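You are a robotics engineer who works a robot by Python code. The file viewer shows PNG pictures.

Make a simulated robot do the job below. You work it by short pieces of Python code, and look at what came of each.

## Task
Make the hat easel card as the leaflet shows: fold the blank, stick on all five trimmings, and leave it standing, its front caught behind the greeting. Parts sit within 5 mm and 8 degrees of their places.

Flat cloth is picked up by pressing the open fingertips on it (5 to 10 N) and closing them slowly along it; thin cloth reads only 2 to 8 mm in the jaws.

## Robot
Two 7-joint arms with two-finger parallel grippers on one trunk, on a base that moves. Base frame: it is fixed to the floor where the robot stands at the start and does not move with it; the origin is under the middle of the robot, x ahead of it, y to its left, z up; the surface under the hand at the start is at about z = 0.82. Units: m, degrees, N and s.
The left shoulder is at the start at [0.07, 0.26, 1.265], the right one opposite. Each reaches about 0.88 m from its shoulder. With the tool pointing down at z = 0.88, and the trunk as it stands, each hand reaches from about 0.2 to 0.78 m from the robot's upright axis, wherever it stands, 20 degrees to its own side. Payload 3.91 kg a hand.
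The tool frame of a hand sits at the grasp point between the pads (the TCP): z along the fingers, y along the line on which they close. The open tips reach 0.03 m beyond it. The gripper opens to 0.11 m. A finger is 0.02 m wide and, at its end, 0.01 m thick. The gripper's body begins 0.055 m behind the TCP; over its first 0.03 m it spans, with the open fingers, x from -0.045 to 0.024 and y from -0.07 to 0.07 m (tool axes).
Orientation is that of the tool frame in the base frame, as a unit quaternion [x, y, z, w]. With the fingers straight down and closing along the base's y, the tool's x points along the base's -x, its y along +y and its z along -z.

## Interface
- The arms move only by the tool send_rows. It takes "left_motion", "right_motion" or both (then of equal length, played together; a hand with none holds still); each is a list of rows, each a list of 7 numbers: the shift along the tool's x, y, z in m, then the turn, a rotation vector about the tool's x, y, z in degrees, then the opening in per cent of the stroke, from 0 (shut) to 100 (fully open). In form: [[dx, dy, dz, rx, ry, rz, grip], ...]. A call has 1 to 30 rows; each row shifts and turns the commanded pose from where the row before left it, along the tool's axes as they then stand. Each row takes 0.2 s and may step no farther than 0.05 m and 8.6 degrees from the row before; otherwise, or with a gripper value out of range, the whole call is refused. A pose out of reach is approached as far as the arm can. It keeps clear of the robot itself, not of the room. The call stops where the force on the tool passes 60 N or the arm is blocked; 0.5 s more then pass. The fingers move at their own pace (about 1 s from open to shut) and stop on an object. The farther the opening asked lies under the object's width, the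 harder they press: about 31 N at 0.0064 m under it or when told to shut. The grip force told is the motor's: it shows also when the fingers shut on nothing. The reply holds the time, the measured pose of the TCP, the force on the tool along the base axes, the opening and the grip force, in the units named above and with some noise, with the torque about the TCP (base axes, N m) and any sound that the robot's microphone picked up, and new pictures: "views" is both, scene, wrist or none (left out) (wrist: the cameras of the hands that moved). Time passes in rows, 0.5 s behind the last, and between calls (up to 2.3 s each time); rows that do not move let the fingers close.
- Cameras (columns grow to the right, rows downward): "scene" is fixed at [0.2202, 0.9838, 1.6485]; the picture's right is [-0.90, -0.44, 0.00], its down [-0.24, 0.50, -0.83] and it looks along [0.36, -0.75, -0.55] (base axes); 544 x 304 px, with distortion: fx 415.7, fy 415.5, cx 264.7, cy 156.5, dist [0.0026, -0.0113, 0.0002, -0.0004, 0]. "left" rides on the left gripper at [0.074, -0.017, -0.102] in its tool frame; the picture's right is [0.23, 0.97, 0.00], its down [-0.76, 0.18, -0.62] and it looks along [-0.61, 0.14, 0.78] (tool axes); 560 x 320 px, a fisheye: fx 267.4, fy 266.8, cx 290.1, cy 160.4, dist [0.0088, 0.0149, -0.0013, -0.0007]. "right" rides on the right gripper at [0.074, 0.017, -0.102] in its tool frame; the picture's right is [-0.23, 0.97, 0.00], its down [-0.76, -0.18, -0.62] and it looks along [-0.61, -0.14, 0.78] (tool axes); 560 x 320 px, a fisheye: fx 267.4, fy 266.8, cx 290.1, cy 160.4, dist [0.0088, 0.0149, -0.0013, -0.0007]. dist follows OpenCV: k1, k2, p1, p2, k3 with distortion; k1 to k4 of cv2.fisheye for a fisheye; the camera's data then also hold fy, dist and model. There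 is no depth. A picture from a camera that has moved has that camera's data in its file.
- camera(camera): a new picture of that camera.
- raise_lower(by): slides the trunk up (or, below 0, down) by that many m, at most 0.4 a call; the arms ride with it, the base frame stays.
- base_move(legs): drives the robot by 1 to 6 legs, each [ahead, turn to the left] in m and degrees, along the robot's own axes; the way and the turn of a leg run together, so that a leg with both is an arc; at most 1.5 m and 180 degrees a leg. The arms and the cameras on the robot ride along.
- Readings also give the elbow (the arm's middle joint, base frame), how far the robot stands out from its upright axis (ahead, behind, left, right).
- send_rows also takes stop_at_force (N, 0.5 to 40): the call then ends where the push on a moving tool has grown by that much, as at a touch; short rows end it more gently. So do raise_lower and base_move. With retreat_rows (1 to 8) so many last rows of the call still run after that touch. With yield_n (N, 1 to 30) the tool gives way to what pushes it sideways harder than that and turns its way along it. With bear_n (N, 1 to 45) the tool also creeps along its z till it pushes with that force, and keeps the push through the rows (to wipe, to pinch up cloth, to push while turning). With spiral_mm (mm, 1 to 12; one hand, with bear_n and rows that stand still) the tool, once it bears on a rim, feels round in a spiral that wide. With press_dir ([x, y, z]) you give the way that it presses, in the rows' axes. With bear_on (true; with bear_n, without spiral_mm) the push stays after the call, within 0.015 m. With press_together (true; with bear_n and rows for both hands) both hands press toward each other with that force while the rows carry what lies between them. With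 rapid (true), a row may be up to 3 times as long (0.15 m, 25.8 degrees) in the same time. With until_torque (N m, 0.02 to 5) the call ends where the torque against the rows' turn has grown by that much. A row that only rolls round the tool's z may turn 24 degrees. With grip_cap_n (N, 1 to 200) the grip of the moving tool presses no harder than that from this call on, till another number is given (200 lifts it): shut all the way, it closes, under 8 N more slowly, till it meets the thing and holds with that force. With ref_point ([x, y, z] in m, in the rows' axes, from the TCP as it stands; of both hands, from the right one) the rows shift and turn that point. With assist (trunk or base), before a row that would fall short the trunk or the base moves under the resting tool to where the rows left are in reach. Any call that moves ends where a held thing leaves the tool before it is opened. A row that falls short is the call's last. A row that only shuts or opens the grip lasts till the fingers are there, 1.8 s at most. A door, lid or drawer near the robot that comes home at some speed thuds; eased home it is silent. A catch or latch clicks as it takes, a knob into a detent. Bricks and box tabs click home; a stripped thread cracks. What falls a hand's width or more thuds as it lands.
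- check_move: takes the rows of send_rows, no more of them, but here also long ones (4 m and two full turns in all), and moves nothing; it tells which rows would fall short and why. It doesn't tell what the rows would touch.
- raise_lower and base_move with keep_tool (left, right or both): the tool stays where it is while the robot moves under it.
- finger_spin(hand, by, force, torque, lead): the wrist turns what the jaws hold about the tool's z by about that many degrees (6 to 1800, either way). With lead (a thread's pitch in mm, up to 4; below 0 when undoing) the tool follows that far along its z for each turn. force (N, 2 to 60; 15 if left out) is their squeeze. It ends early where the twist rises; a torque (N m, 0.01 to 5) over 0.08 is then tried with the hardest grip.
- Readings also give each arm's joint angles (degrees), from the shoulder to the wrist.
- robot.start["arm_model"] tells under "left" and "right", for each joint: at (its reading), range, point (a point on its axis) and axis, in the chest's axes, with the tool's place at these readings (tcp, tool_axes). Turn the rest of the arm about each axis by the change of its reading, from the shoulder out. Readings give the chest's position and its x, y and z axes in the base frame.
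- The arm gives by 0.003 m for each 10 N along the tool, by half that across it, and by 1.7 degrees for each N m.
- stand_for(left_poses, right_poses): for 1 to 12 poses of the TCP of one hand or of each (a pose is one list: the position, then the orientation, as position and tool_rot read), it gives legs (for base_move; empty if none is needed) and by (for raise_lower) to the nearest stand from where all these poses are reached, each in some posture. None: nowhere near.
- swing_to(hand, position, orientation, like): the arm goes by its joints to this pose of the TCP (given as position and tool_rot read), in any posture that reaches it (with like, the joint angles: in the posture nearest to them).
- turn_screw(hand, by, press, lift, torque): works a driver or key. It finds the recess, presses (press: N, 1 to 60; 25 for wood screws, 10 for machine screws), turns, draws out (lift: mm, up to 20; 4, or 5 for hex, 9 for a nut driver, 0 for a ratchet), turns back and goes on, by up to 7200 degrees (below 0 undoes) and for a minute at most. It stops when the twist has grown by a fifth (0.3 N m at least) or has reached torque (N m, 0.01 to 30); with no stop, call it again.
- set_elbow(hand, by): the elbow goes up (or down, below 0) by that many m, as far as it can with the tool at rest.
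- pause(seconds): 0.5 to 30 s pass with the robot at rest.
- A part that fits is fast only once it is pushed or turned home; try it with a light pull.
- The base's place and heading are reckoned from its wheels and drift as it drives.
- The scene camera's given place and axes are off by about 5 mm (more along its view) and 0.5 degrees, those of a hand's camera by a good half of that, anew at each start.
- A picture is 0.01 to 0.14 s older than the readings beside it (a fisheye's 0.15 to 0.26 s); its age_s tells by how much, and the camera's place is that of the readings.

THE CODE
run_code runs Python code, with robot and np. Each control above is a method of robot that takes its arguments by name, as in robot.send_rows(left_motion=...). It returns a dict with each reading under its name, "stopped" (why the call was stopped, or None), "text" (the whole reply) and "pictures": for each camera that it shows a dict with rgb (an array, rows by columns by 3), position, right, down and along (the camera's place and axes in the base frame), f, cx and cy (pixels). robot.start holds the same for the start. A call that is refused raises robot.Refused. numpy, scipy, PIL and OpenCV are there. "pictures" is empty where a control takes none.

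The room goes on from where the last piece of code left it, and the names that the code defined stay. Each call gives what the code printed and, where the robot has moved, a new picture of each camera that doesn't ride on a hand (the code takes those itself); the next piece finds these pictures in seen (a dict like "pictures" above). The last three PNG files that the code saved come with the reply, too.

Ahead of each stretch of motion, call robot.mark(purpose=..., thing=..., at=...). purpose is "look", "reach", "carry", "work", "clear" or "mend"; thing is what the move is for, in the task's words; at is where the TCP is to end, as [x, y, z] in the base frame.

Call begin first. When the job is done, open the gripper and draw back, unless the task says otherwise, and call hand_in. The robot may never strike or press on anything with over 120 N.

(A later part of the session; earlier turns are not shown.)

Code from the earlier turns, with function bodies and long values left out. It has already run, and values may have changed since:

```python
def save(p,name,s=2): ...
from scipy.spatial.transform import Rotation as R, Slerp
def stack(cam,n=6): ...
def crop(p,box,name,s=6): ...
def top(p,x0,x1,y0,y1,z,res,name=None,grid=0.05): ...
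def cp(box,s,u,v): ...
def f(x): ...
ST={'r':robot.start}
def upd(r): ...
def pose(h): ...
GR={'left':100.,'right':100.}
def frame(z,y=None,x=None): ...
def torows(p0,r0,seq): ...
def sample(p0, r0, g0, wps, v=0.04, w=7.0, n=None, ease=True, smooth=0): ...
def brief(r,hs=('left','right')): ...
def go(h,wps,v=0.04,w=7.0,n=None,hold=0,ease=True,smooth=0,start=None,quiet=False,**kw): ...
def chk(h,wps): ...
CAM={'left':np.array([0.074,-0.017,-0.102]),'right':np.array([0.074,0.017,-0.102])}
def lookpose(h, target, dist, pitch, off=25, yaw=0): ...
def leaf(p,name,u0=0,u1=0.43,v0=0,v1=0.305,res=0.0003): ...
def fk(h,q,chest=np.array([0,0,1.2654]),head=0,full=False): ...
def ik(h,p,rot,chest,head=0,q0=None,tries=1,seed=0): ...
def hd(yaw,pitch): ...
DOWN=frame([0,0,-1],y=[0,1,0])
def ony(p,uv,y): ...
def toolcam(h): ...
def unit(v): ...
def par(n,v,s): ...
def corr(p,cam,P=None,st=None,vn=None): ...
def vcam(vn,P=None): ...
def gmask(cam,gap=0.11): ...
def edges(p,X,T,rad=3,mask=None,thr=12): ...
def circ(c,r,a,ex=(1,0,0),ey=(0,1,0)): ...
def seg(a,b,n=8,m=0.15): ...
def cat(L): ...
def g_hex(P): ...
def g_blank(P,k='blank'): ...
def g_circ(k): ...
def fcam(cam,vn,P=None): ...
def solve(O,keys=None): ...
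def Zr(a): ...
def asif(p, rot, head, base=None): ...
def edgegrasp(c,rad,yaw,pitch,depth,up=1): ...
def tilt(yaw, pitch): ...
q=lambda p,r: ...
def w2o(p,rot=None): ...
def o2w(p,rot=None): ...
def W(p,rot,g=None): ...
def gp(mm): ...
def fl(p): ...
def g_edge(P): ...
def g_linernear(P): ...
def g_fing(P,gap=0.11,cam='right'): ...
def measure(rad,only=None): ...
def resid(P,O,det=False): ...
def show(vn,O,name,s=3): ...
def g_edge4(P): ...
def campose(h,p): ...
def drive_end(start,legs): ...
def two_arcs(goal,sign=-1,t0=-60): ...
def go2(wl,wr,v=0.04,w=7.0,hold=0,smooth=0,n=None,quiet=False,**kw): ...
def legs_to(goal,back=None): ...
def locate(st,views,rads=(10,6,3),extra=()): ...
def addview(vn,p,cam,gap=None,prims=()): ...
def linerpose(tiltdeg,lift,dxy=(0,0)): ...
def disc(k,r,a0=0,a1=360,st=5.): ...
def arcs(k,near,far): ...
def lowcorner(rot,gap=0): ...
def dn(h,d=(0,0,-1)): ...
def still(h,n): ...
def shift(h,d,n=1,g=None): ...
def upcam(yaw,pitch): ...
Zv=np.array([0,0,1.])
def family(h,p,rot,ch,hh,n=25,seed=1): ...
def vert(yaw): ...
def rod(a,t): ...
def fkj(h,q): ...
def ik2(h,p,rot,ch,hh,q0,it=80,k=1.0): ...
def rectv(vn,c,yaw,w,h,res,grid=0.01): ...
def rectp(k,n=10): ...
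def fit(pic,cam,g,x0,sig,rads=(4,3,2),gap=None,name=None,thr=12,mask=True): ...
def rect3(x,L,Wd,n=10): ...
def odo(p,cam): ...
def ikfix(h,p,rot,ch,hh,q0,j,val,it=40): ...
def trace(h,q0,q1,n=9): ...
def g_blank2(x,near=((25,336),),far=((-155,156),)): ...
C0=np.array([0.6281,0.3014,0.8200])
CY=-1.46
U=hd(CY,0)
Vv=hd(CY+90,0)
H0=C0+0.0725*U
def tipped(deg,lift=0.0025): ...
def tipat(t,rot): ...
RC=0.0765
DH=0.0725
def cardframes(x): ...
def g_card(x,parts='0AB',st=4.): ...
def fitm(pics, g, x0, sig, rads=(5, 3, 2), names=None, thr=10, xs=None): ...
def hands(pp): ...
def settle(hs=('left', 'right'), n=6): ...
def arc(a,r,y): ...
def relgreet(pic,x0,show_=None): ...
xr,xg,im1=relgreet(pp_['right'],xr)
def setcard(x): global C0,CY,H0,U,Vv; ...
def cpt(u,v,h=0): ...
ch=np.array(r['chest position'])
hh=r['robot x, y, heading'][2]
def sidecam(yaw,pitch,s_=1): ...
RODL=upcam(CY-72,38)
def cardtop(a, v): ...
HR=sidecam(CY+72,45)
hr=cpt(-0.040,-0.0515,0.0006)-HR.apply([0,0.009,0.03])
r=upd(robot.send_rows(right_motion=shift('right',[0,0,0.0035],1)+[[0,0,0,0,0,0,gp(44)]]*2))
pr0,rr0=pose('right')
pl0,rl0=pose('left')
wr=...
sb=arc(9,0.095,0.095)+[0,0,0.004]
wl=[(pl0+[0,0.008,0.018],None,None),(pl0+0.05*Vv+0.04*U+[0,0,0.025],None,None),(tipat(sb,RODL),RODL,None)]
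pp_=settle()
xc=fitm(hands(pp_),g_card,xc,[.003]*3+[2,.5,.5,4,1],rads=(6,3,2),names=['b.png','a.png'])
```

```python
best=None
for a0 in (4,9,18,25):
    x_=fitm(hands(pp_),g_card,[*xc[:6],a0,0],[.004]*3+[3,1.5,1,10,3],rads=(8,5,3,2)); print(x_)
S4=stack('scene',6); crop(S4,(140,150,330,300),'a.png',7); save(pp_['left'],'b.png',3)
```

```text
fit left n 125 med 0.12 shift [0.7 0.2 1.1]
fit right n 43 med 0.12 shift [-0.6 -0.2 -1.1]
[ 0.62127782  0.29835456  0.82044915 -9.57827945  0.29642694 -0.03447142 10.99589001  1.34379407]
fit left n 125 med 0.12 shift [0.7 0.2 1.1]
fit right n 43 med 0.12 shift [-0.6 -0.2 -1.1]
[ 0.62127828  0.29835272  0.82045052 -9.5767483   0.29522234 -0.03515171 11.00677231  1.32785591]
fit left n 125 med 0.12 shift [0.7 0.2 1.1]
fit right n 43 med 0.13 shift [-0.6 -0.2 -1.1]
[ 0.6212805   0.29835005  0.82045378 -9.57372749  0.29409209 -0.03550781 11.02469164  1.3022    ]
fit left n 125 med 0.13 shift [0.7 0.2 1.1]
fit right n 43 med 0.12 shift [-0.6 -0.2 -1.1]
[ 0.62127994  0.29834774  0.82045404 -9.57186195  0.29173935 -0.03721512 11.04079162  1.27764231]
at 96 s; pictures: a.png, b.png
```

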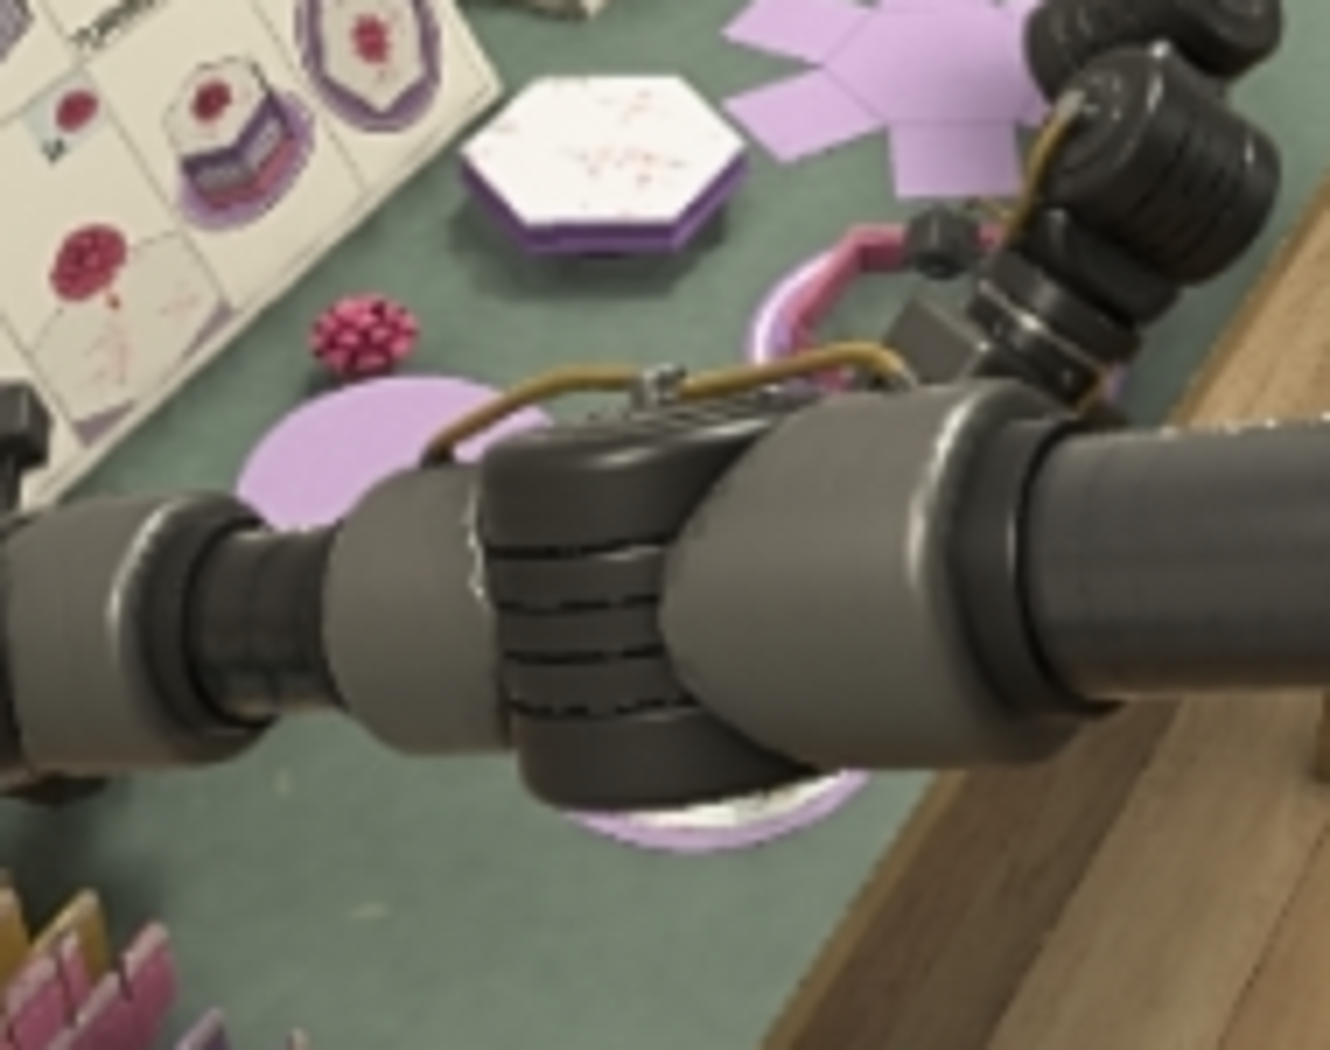

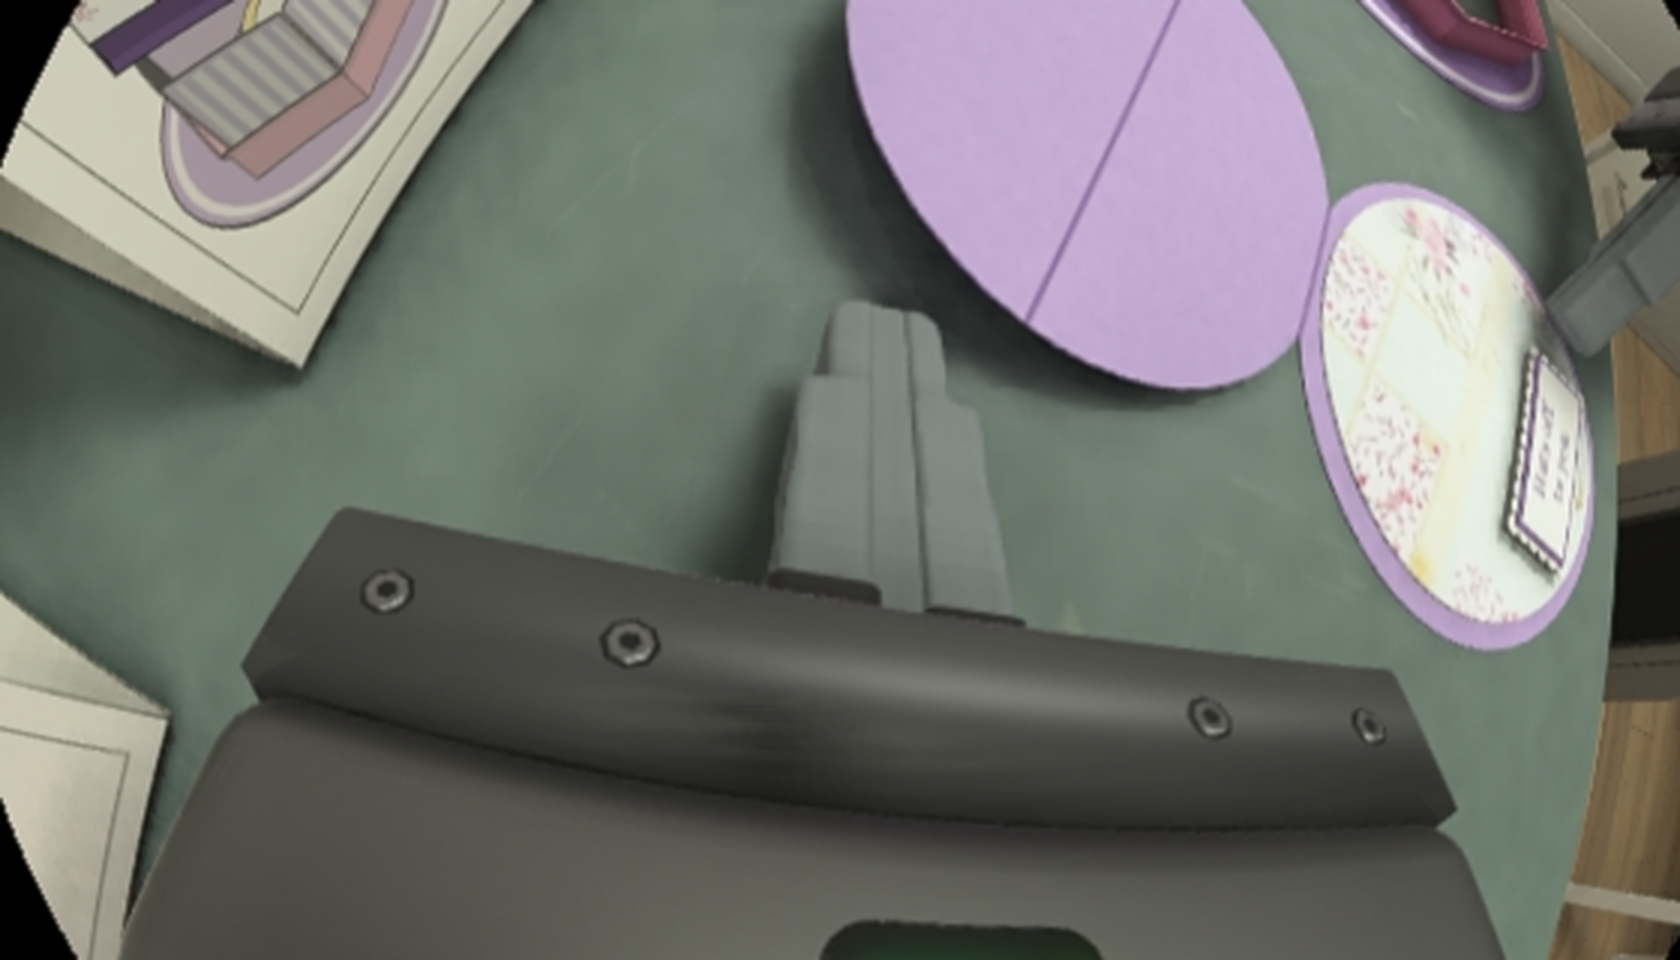

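```python
xc=x_.copy(); setcard(xc)
LCR=HR.apply([0,0.009,0.03])
gpress=cpt(-0.0375,-0.002,0.0078)-LCR
robot.mark(purpose='mend',thing='greeting',at=fl(gpress))
pr0,rr0=pose('right')
go('right',[(pr0+[0,0.005,0.010],None,None),(gpress+[0,-0.005,0.010],HR,None),(gpress+[0,0,0.004],None,None)],v=0.02)
r=upd(robot.send_rows(right_motion=still('right',12),bear_n=15,press_dir=dn('right'))); brief(r,('right',)); print(pose('right')[0]-gpress)
pp_=settle(); save(pp_['left'],'a.png',3)
```

```text
t 97.7 stopped: None
  right p [0.5776, 0.2905, 0.86] z [ 0.319  0.635 -0.703] F [0.4, -0.1, 0.6] T [0.01, 0.0, -0.03] gap 0.0002 gf 21.1 q [53.1, 35.1, -101.2, 124.8, -8.8, -57.8, -13.6]
  > right joints allow a turn about the tool's z of: [200.0, -170.0]
t 100.3 stopped: None
  right p [0.5775, 0.2914, 0.8546] z [ 0.322  0.644 -0.694] F [2.5, -1.3, 16.3] T [0.13, -0.12, 0.0] gap 0.0002 gf 21.0 q [51.2, 35.4, -101.1, 123.9, -4.2, -57.0, -18.6]
  > right joints allow a turn about the tool's z of: [200.0, -170.0]
[ 0.00019205  0.00205993 -0.00097716]
at 100 s; pictures: scene, a.png
```

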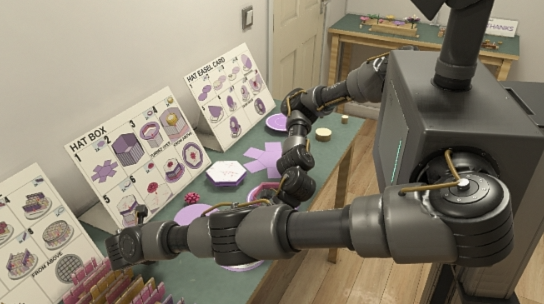

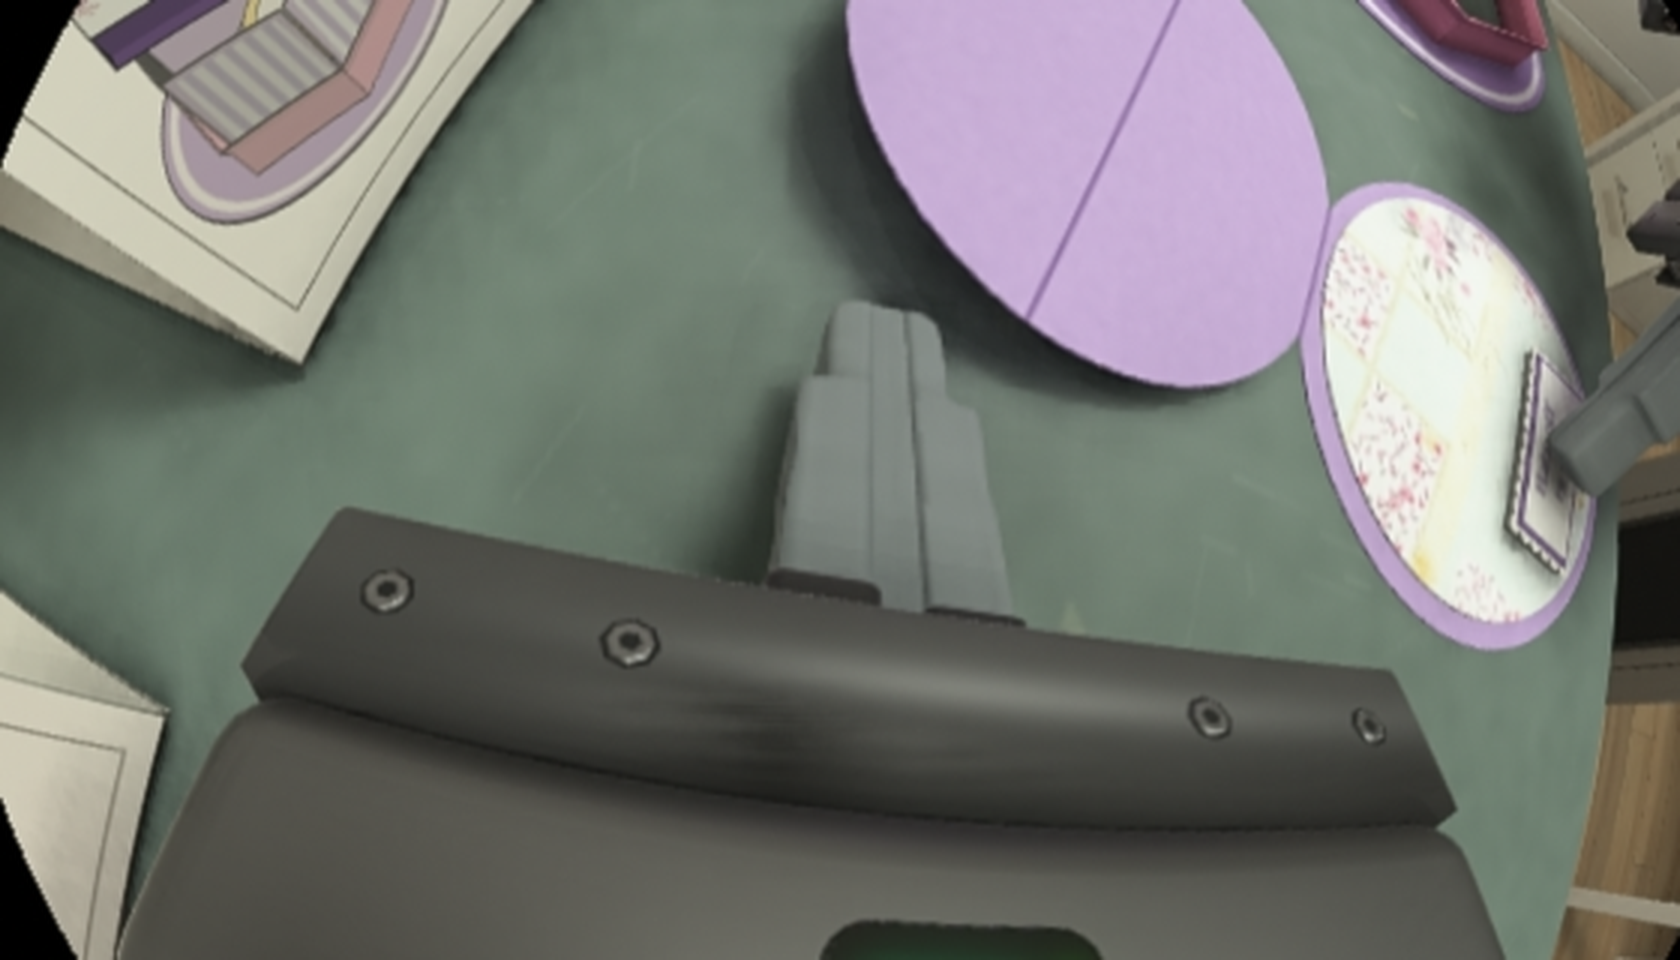

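```python
hr=cpt(-0.040,-0.051,0.0006)-LCR
pr0,rr0=pose('right'); off=np.array([0,0,0.003])
robot.mark(purpose='work',thing='blank (hold the base)',at=fl(hr))
go('right',[(pr0+[0,0,0.011],None,None),(hr+[0,0.002,0.014]+off,None,None),(hr+[0,0,0.004]+off,None,None)],v=0.02)
r=upd(robot.send_rows(right_motion=still('right',8),bear_n=12,bear_on=True,press_dir=dn('right'))); brief(r,('right',)); print(pose('right')[0]-hr)
RP=np.array([[sx,sy*(0.0095 if z>0.002 else 0.0155),z] for sx in np.linspace(-.0097,.0097,5) for sy in np.linspace(-1,1,5) for z in np.r_[np.linspace(0.03,0.003,28),np.linspace(0.002,-.05,27)]])
def rodA(tip,rot):
    X=tipat(tip,rot)+rot.apply(RP)-H0; u=X@U; v=X@Vv; h=X[:,2]; r_=np.hypot(u,h); th=np.degrees(np.arctan2(h,u))
    dep=RC-np.hypot(r_-DH,v); ins=dep>0
    return (round(float(th[ins].max()),1) if ins.any() else None, round(float(dep.max())*1000,1), round(float(h.min())*1000,1))
RE=upcam(CY-62,38)
for u_,v_,h_ in [(0.108,0.092,0.011),(0.108,0.075,0.0105),(0.108,0.068,0.0105),(0.108,0.064,0.0105),(0.106,0.060,0.015),(0.10,0.056,0.025),(0.088,0.054,0.04)]:
    t=H0+u_*U+v_*Vv+h_*Zv; print(u_,v_,h_,rodA(t,RE),ik2('left',tipat(t,RE),RE,ch,hh,[70,5,-105,45,-30,30,-130])[:3])
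for a_,r_,yw in ((40,.085,-68),(60,.08,-74),(90,.078,-80),(120,.076,-84),(141,.076,-86)):
    print(a_,rodA(arc(a_,r_,0.052),upcam(CY+yw,38)))
```

```text
t 101.7 stopped: None
  right p [0.5648, 0.2384, 0.8511] z [ 0.318  0.636 -0.703] F [-0.2, 0.3, -0.8] T [-0.01, 0.01, 0.01] gap 0.0002 gf 21.6 q [45.7, 43.4, -100.3, 128.9, 2.6, -55.3, -28.6]
  > right joints allow a turn about the tool's z of: [200.0, -140.0]
t 103.5 stopped: None
  right p [0.5654, 0.2398, 0.8472] z [ 0.323  0.642 -0.695] F [0.1, -1.7, 11.6] T [0.13, -0.07, 0.0] gap 0.0002 gf 20.9 q [44.5, 43.5, -99.9, 128.4, 4.4, -54.5, -30.8]
  > right joints allow a turn about the tool's z of: [200.0, -140.0]
[-0.00129481 -0.00163797 -0.00117716]
0.108 0.092 0.011 (None, -11.6, 3.4) (array([  71.,   -2., -116.,   30.,  -15.,   46., -118.]), 0.0, 21)
0.108 0.075 0.0105 (12.7, 4.0, 2.9) (array([  71.,   -2., -114.,   32.,  -17.,   43., -119.]), 0.0, 21)
0.108 0.068 0.0105 (17.0, 10.3, 2.9) (array([  71.,   -2., -113.,   33.,  -18.,   42., -120.]), 0.0, 21)
0.108 0.064 0.0105 (23.1, 13.7, 2.9) (array([  71.,   -2., -113.,   34.,  -18.,   41., -120.]), 0.0, 21)
0.106 0.06 0.015 (28.7, 17.7, 7.4) (array([  71.,   -1., -111.,   37.,  -20.,   39., -121.]), 0.0, 22)
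0.1 0.056 0.025 (38.5, 22.7, 17.4) (array([  72.,    1., -107.,   43.,  -24.,   35., -123.]), 0.0, 24)
0.088 0.054 0.04 (50.9, 26.8, 32.4) (array([  73.,    5., -103.,   51.,  -27.,   29., -124.]), 0.0, 28)
40 (65.3, 31.7, 47.0)
60 (79.2, 31.5, 61.6)
90 (101.3, 30.0, 70.4)
120 (129.6, 29.4, 58.2)
141 (149.8, 29.9, 40.2)
at 104 s; pictures: scene
```

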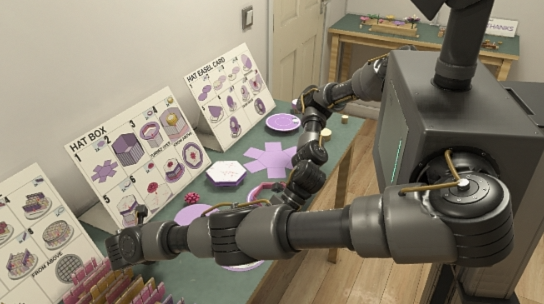

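```python
RE=upcam(CY-58,38)
def hp(u,v,h): return H0+u*U+v*Vv+h*Zv
for q_ in [(0.122,0.078,0.0098),(0.122,0.068,0.0098),(0.122,0.062,0.0098),(0.121,0.056,0.012),(0.116,0.052,0.022)]:
    t=hp(*q_); print(q_,rodA(t,RE),ik2('left',tipat(t,RE),RE,ch,hh,[70,5,-105,45,-30,30,-130])[:3])
robot.mark(purpose='reach',thing='blank (far circle)',at=fl(tipat(hp(0.122,0.062,0.0098),RE)))
go('left',[(tipat(hp(0.108,0.096,0.015),RE),RE,None),(tipat(hp(0.122,0.079,0.0105),RE),RE,None)],v=0.01,w=4,hold=2)
pp_=settle()
xl=fitm([(odo(pp_['left'],'left'),'left')],g_card,xc,[.003]*3+[2,.3,.3,4,1],rads=(6,3,2),names=['a.png']); print(xl)
pl0,rl0=pose('left'); cc,T,ridge,TA,TB=cardframes(xl)
for sy in (-1,1):
    X=pl0+rl0.apply([0.0097,sy*0.0095,0.03]); print('top corner in B frame',(TB.inv().apply(X-ridge)*1000).round(1))
print('lowest',(pl0+rl0.apply([-0.0097,0,0.03]))[2]-cc[2])
```

```text
(0.122, 0.078, 0.0098) (None, -5.5, 2.2) (array([  70.,   -3., -114.,   30.,  -15.,   41., -116.]), 0.0, 20)
(0.122, 0.068, 0.0098) (10.8, 2.6, 2.2) (array([  70.,   -3., -113.,   32.,  -16.,   39., -117.]), 0.0, 20)
(0.122, 0.062, 0.0098) (19.8, 7.2, 2.2) (array([  70.,   -4., -112.,   32.,  -17.,   38., -117.]), 0.0, 19)
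(0.121, 0.056, 0.012) (25.1, 12.0, 4.4) (array([  70.,   -3., -111.,   34.,  -19.,   36., -118.]), 0.0, 20)
(0.116, 0.052, 0.022) (33.7, 16.8, 14.4) (array([  71.,   -1., -107.,   40.,  -22.,   32., -120.]), 0.0, 22)
t 105.4 stopped: None
  left p [0.8173, 0.3654, 0.8497] z [ 0.297 -0.731 -0.615] F [-0.3, 0.2, 0.0] T [0.01, -0.01, 0.0] gap 0.0001 gf 24.5 q [69.3, -4.7, -105.9, 26.1, -26.1, 41.3, -126.7]
  > left joints allow a turn about the tool's z of: [90.0, -310.0]
fit left n 115 med 0.12 shift [0.2 0.2 0.1]
[ 0.61959296  0.29648439  0.81965108 -9.73510356  0.31511768 -0.00813573 10.92651414  0.75446392]
top corner in B frame [62.8 81.8 -8.3]
top corner in B frame [47.  71.8 -4.9]
lowest 0.004154752685388563
at 105 s; pictures: scene, a.png
```

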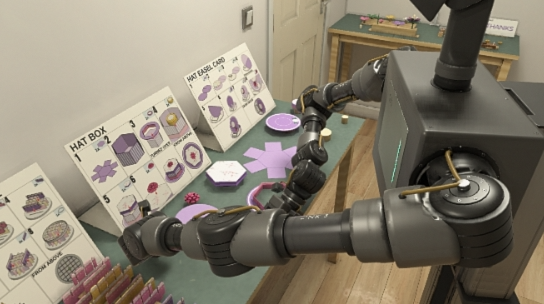

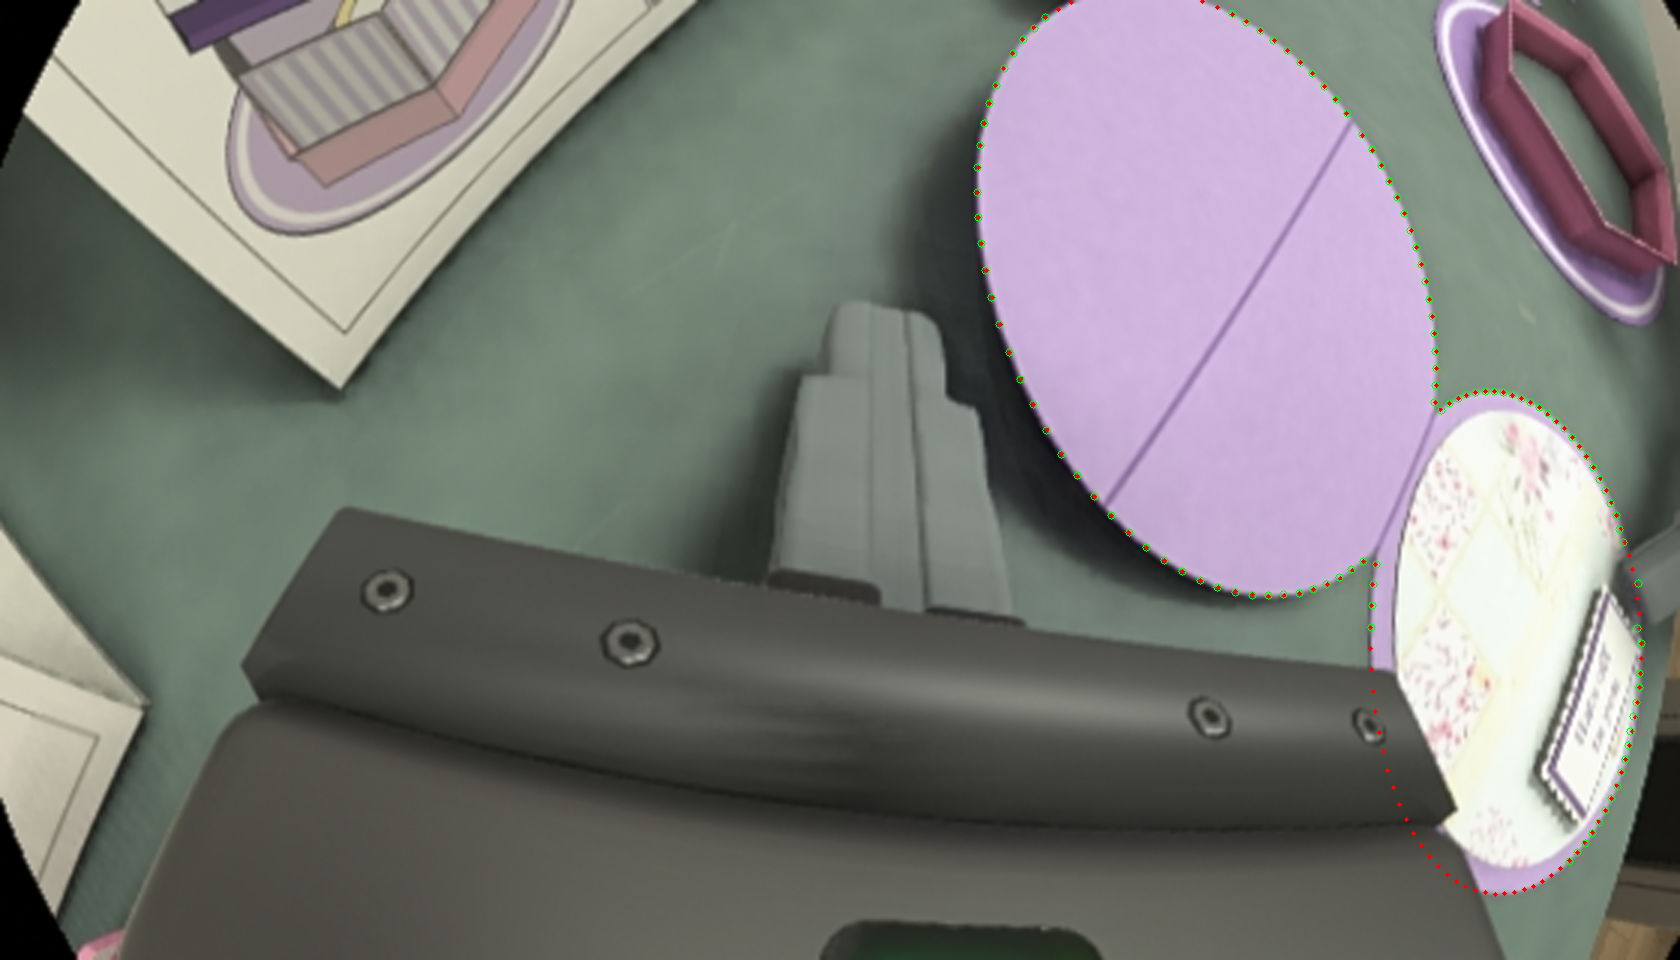

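```python
setcard(xl); C0[2]=H0[2]=0.8200
KC=np.array([0.0097,0.0095,0.03])
def kpose(th,r_,v,yw,pt=38):
    rot=upcam(CY+yw,pt); return arc(th,r_,v)-rot.apply(KC),rot
def rodA2(p,rot): return rodA(p+rot.apply([0,0,.03]),rot)
X=pl0+rl0.apply(KC)-H0; print('corner now',np.degrees(np.arctan2(X[2],X@U)),np.hypot(X@U,X[2]),X@Vv)
path=[(8.6,0.1185,0.064,-58),(8.7,0.1175,0.0575,-58),(14,0.1175,0.0565,-59),(22,0.1175,0.056,-63),(32,0.117,0.0555,-70),(44,0.116,0.055,-77),(56,0.114,0.054,-84)]
for q_ in path: print(q_,rodA2(*kpose(*q_)),ik2('left',*kpose(*q_),ch,hh,[70,5,-105,45,-30,30,-130])[:3])
```

```text
corner now 9.193187337083305 0.1196233044049308 0.07179662997276874
(8.6, 0.1185, 0.064, -58) (None, -2.3, 2.4) (array([  70.,   -3., -113.,   32.,  -16.,   40., -117.]), 0.0, 20)
(8.7, 0.1175, 0.0575, -58) (11.7, 3.5, 2.5) (array([  70.,   -3., -112.,   33.,  -18.,   38., -118.]), 0.0, 20)
(14, 0.1175, 0.0565, -59) (17.5, 4.3, 13.1) (array([  71.,   -2., -110.,   36.,  -20.,   37., -119.]), 0.0, 21)
(22, 0.1175, 0.056, -63) (25.1, 4.7, 28.7) (array([  73.,   -2., -112.,   36.,  -20.,   42., -120.]), 0.0, 21)
(32, 0.117, 0.0555, -70) (34.6, 5.4, 46.7) (array([  76.,   -4., -118.,   33.,  -18.,   51., -119.]), 0.0, 19)
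(44, 0.116, 0.055, -77) (45.9, 6.4, 65.3) (array([  78.,   -4., -120.,   34.,  -18.,   57., -122.]), 0.0, 19)
(56, 0.114, 0.054, -84) (57.8, 8.4, 79.2) (array([  81.,   -4., -123.,   36.,  -19.,   62., -125.]), 0.0, 19)
at 105 s; pictures: none, as the robot has not moved
```

```python
robot.mark(purpose='work',thing='blank (fold at the hinge)',at=fl(kpose(*path[-1])[0]))
go('left',[(*kpose(*q_),None) for q_ in path[:2]],v=0.005,ease=False)
st_=kpose(*path[1])
go('left',[(*kpose(*q_),None) for q_ in path[2:]],v=0.012,w=4,hold=2,start=st_); brief(ST['r'],('right',))
pp_=settle()
xc=fitm(hands(pp_),g_card,[*xl[:6],58,1],[.003]*3+[2,.5,.5,8,3],rads=(10,6,3,2),names=['a.png','b.png']); print(xc)
```

```text
t 106.9 stopped: None
  left p [0.8142, 0.352, 0.8471] z [ 0.3   -0.725 -0.62 ] F [-0.4, -1.1, -0.9] T [-0.05, -0.01, -0.04] gap 0.0001 gf 24.0 q [69.1, -4.3, -104.2, 29.5, -26.9, 37.1, -126.7]
  > left joints allow a turn about the tool's z of: [90.0, -310.0]
t 109.3 stopped: None
  left p [0.7738, 0.3571, 0.9234] z [-0.049 -0.783 -0.62 ] F [-0.3, 0.6, 0.3] T [-0.03, -0.02, 0.03] gap 0.0001 gf 23.9 q [80.1, -4.9, -118.8, 32.5, -29.1, 62.2, -133.1]
  > left joints allow a turn about the tool's z of: [100.0, -320.0]
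t 109.3 stopped: None
  right p [0.5654, 0.24, 0.8472] z [ 0.321  0.643 -0.696] F [0.0, -1.5, 11.5] T [0.15, -0.1, -0.04] gap 0.0002 gf 21.6 q [44.6, 43.5, -99.9, 128.6, 4.3, -54.6, -30.5]
  > left joints allow a turn about the tool's z of: [100.0, -320.0]
fit left n 101 med 0.13 shift [0.6 0.4 0.1]
fit right n 60 med 0.11 shift [-0.6 -0.5 -0.1]
[ 0.61984421  0.29677195  0.81994594 -9.97484672  0.31360039  0.0775581  56.94538367 -0.4411495 ]
at 109 s; pictures: scene, a.png, b.png
```

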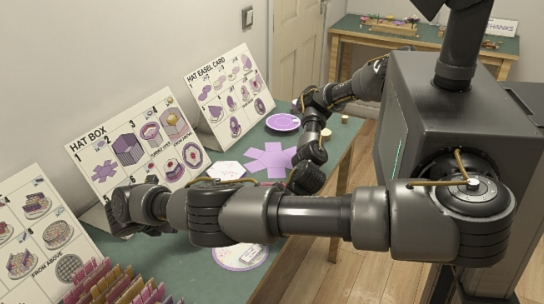

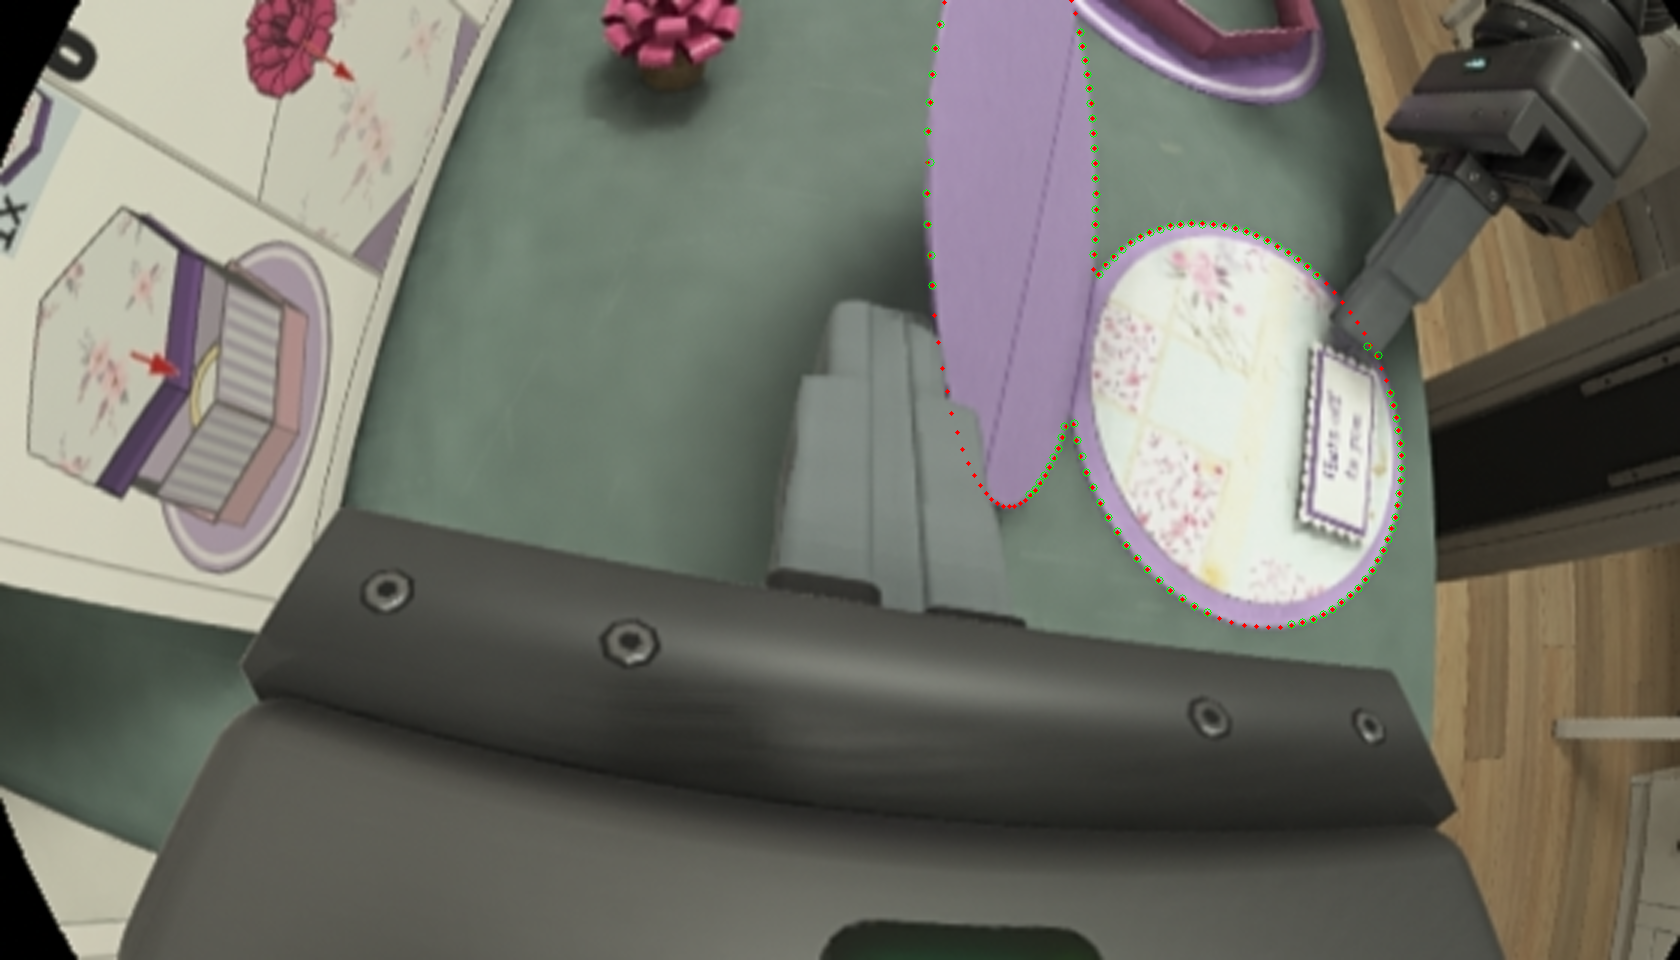

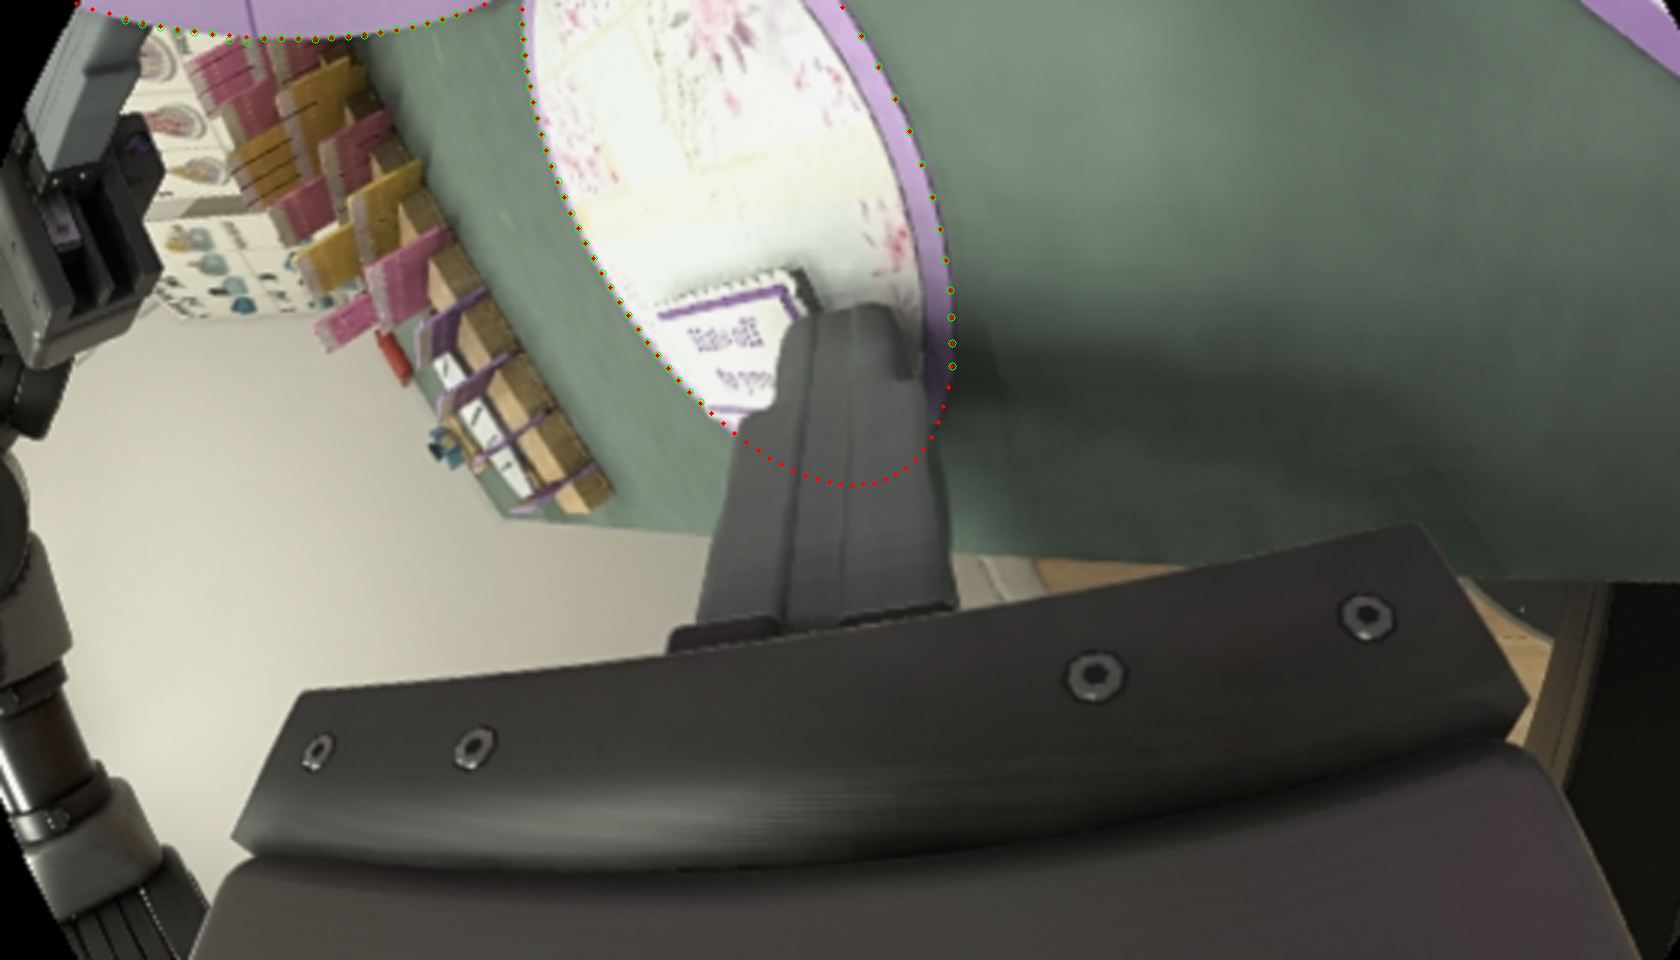

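```python
setcard(xc); C0[2]=H0[2]=0.8200
def handpts(h,gap=0.0):
    P=[]
    def box(x0,x1,y0,y1,z0,z1,n=(4,4,10)):
        P.append(np.array([[x,y,z] for x in np.linspace(x0,x1,n[0]) for y in np.linspace(y0,y1,n[1]) for z in np.linspace(z0,z1,n[2])]))
    for s_ in (1,-1):
        box(-.0097,.0097,s_*gap/2,s_*(gap/2+.0102),0.002,.03,(5,3,15)); box(-.0097,.0097,s_*gap/2,s_*(gap/2+.016),-.05,.002,(5,3,20)); box(-.012,.016,s_*gap/2,s_*(gap/2+.018),-.07,-.048,(3,3,3))
    box(-.045,.024,-.057,.057,-.115,-.055,(8,12,6)); box(-.042,.042,-.042,.042,-.24,-.115,(5,5,8))
    c=CAM[h]; box(c[0]-.02,c[0]+.03,c[1]-.02,c[1]+.02,c[2]-.035,c[2]+.01,(4,4,4)); box(.02,c[0],-.012,.012,-.15,-.12,(4,2,2))
    return np.vstack(P)
pr0,rr0=pose('right'); X=pr0+rr0.apply(handpts('right'))-H0; u=X@U; v=X@Vv; h_=X[:,2]; r_=np.hypot(u,h_); th=np.degrees(np.arctan2(h_,u))
for m in (0,0.003): ins=RC+m-np.hypot(r_-DH,v)>0; print('limit',th[ins].min())
path2=[(70,0.110,0.053,-87),(85,0.104,0.052,-88),(100,0.099,0.051,-88),(115,0.096,0.050,-88),(128,0.095,0.049,-88),(140,0.094,0.048,-88)]
for q_ in path2: print(q_,rodA2(*kpose(*q_)),ik2('left',*kpose(*q_),ch,hh,[70,5,-105,45,-30,30,-130])[:3])
```

```text
limit -179.78378286699163
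limit -179.78378286699163
(70, 0.11, 0.053, -87) (71.4, 11.6, 88.1) (array([  83.,    0., -119.,   45.,  -26.,   58., -131.]), 0.0, 23)
(85, 0.104, 0.052, -88) (85.6, 15.7, 88.3) (array([  83.,    6., -115.,   56.,  -30.,   52., -134.]), 0.0, 29)
(100, 0.099, 0.051, -88) (102.1, 19.3, 82.2) (array([  83.,   10., -113.,   65.,  -31.,   46., -135.]), 0.0, 33)
(115, 0.096, 0.05, -88) (119.7, 23.0, 71.7) (array([  81.,   14., -111.,   71.,  -32.,   42., -136.]), 0.0, 36)
(128, 0.095, 0.049, -88) (134.7, 25.4, 59.6) (array([  80.,   16., -111.,   75.,  -32.,   39., -136.]), 0.0, 36)
(140, 0.094, 0.048, -88) (148.1, 27.2, 45.1) (array([  78.,   17., -111.,   76.,  -32.,   37., -137.]), 0.0, 35)
at 109 s; pictures: none, as the robot has not moved
```

```python
th=th%360
for m in (0,0.003): ins=(RC+m-np.hypot(r_-DH,v)>0); print('limit',th[ins].min())
```

```text
limit 156.65021651569336
limit 155.89513362160235
at 109 s; pictures: none, as the robot has not moved
```

```python
path2[-1]=(143.5,0.094,0.048,-88)
robot.mark(purpose='work',thing='blank (fold at the hinge)',at=fl(kpose(*path2[-1])[0]))
go('left',[(*kpose(*q_),None) for q_ in path2],v=0.014,w=4,hold=2); brief(ST['r'],('right',))
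pp_=settle()
xc=fitm(hands(pp_),lambda x:g_card(x),[*xc[:6],151,0],[.002]*3+[1,.3,.3,5,3],rads=(6,3,2),names=['a.png','b.png']); print(xc)
```

```text
t 112.3 stopped: None
  left p [0.6405, 0.3706, 0.8866] z [-0.113 -0.78  -0.616] F [-0.3, -0.4, 0.9] T [0.01, 0.0, 0.0] gap 0.0001 gf 24.6 q [78.3, 16.8, -112.0, 76.7, -30.0, 36.8, -136.8]
  > left joints allow a turn about the tool's z of: [60.0, -340.0]
t 112.3 stopped: None
  right p [0.5654, 0.2401, 0.8472] z [ 0.321  0.643 -0.696] F [-0.5, -1.2, 11.9] T [0.15, -0.08, 0.0] gap 0.0002 gf 21.0 q [44.7, 43.5, -99.9, 128.5, 4.2, -54.6, -30.5]
  > left joints allow a turn about the tool's z of: [60.0, -340.0]
fit left n 74 med 0.13 shift [-0.4  0.6 -0.1]
fit right n 74 med 0.12 shift [ 0.  -0.4 -0. ]
[  0.62124681   0.29611476   0.8205533  -10.24041298   0.29350758   0.11521938 152.83549075   0.64631924]
at 112 s; pictures: scene, a.png, b.png
```

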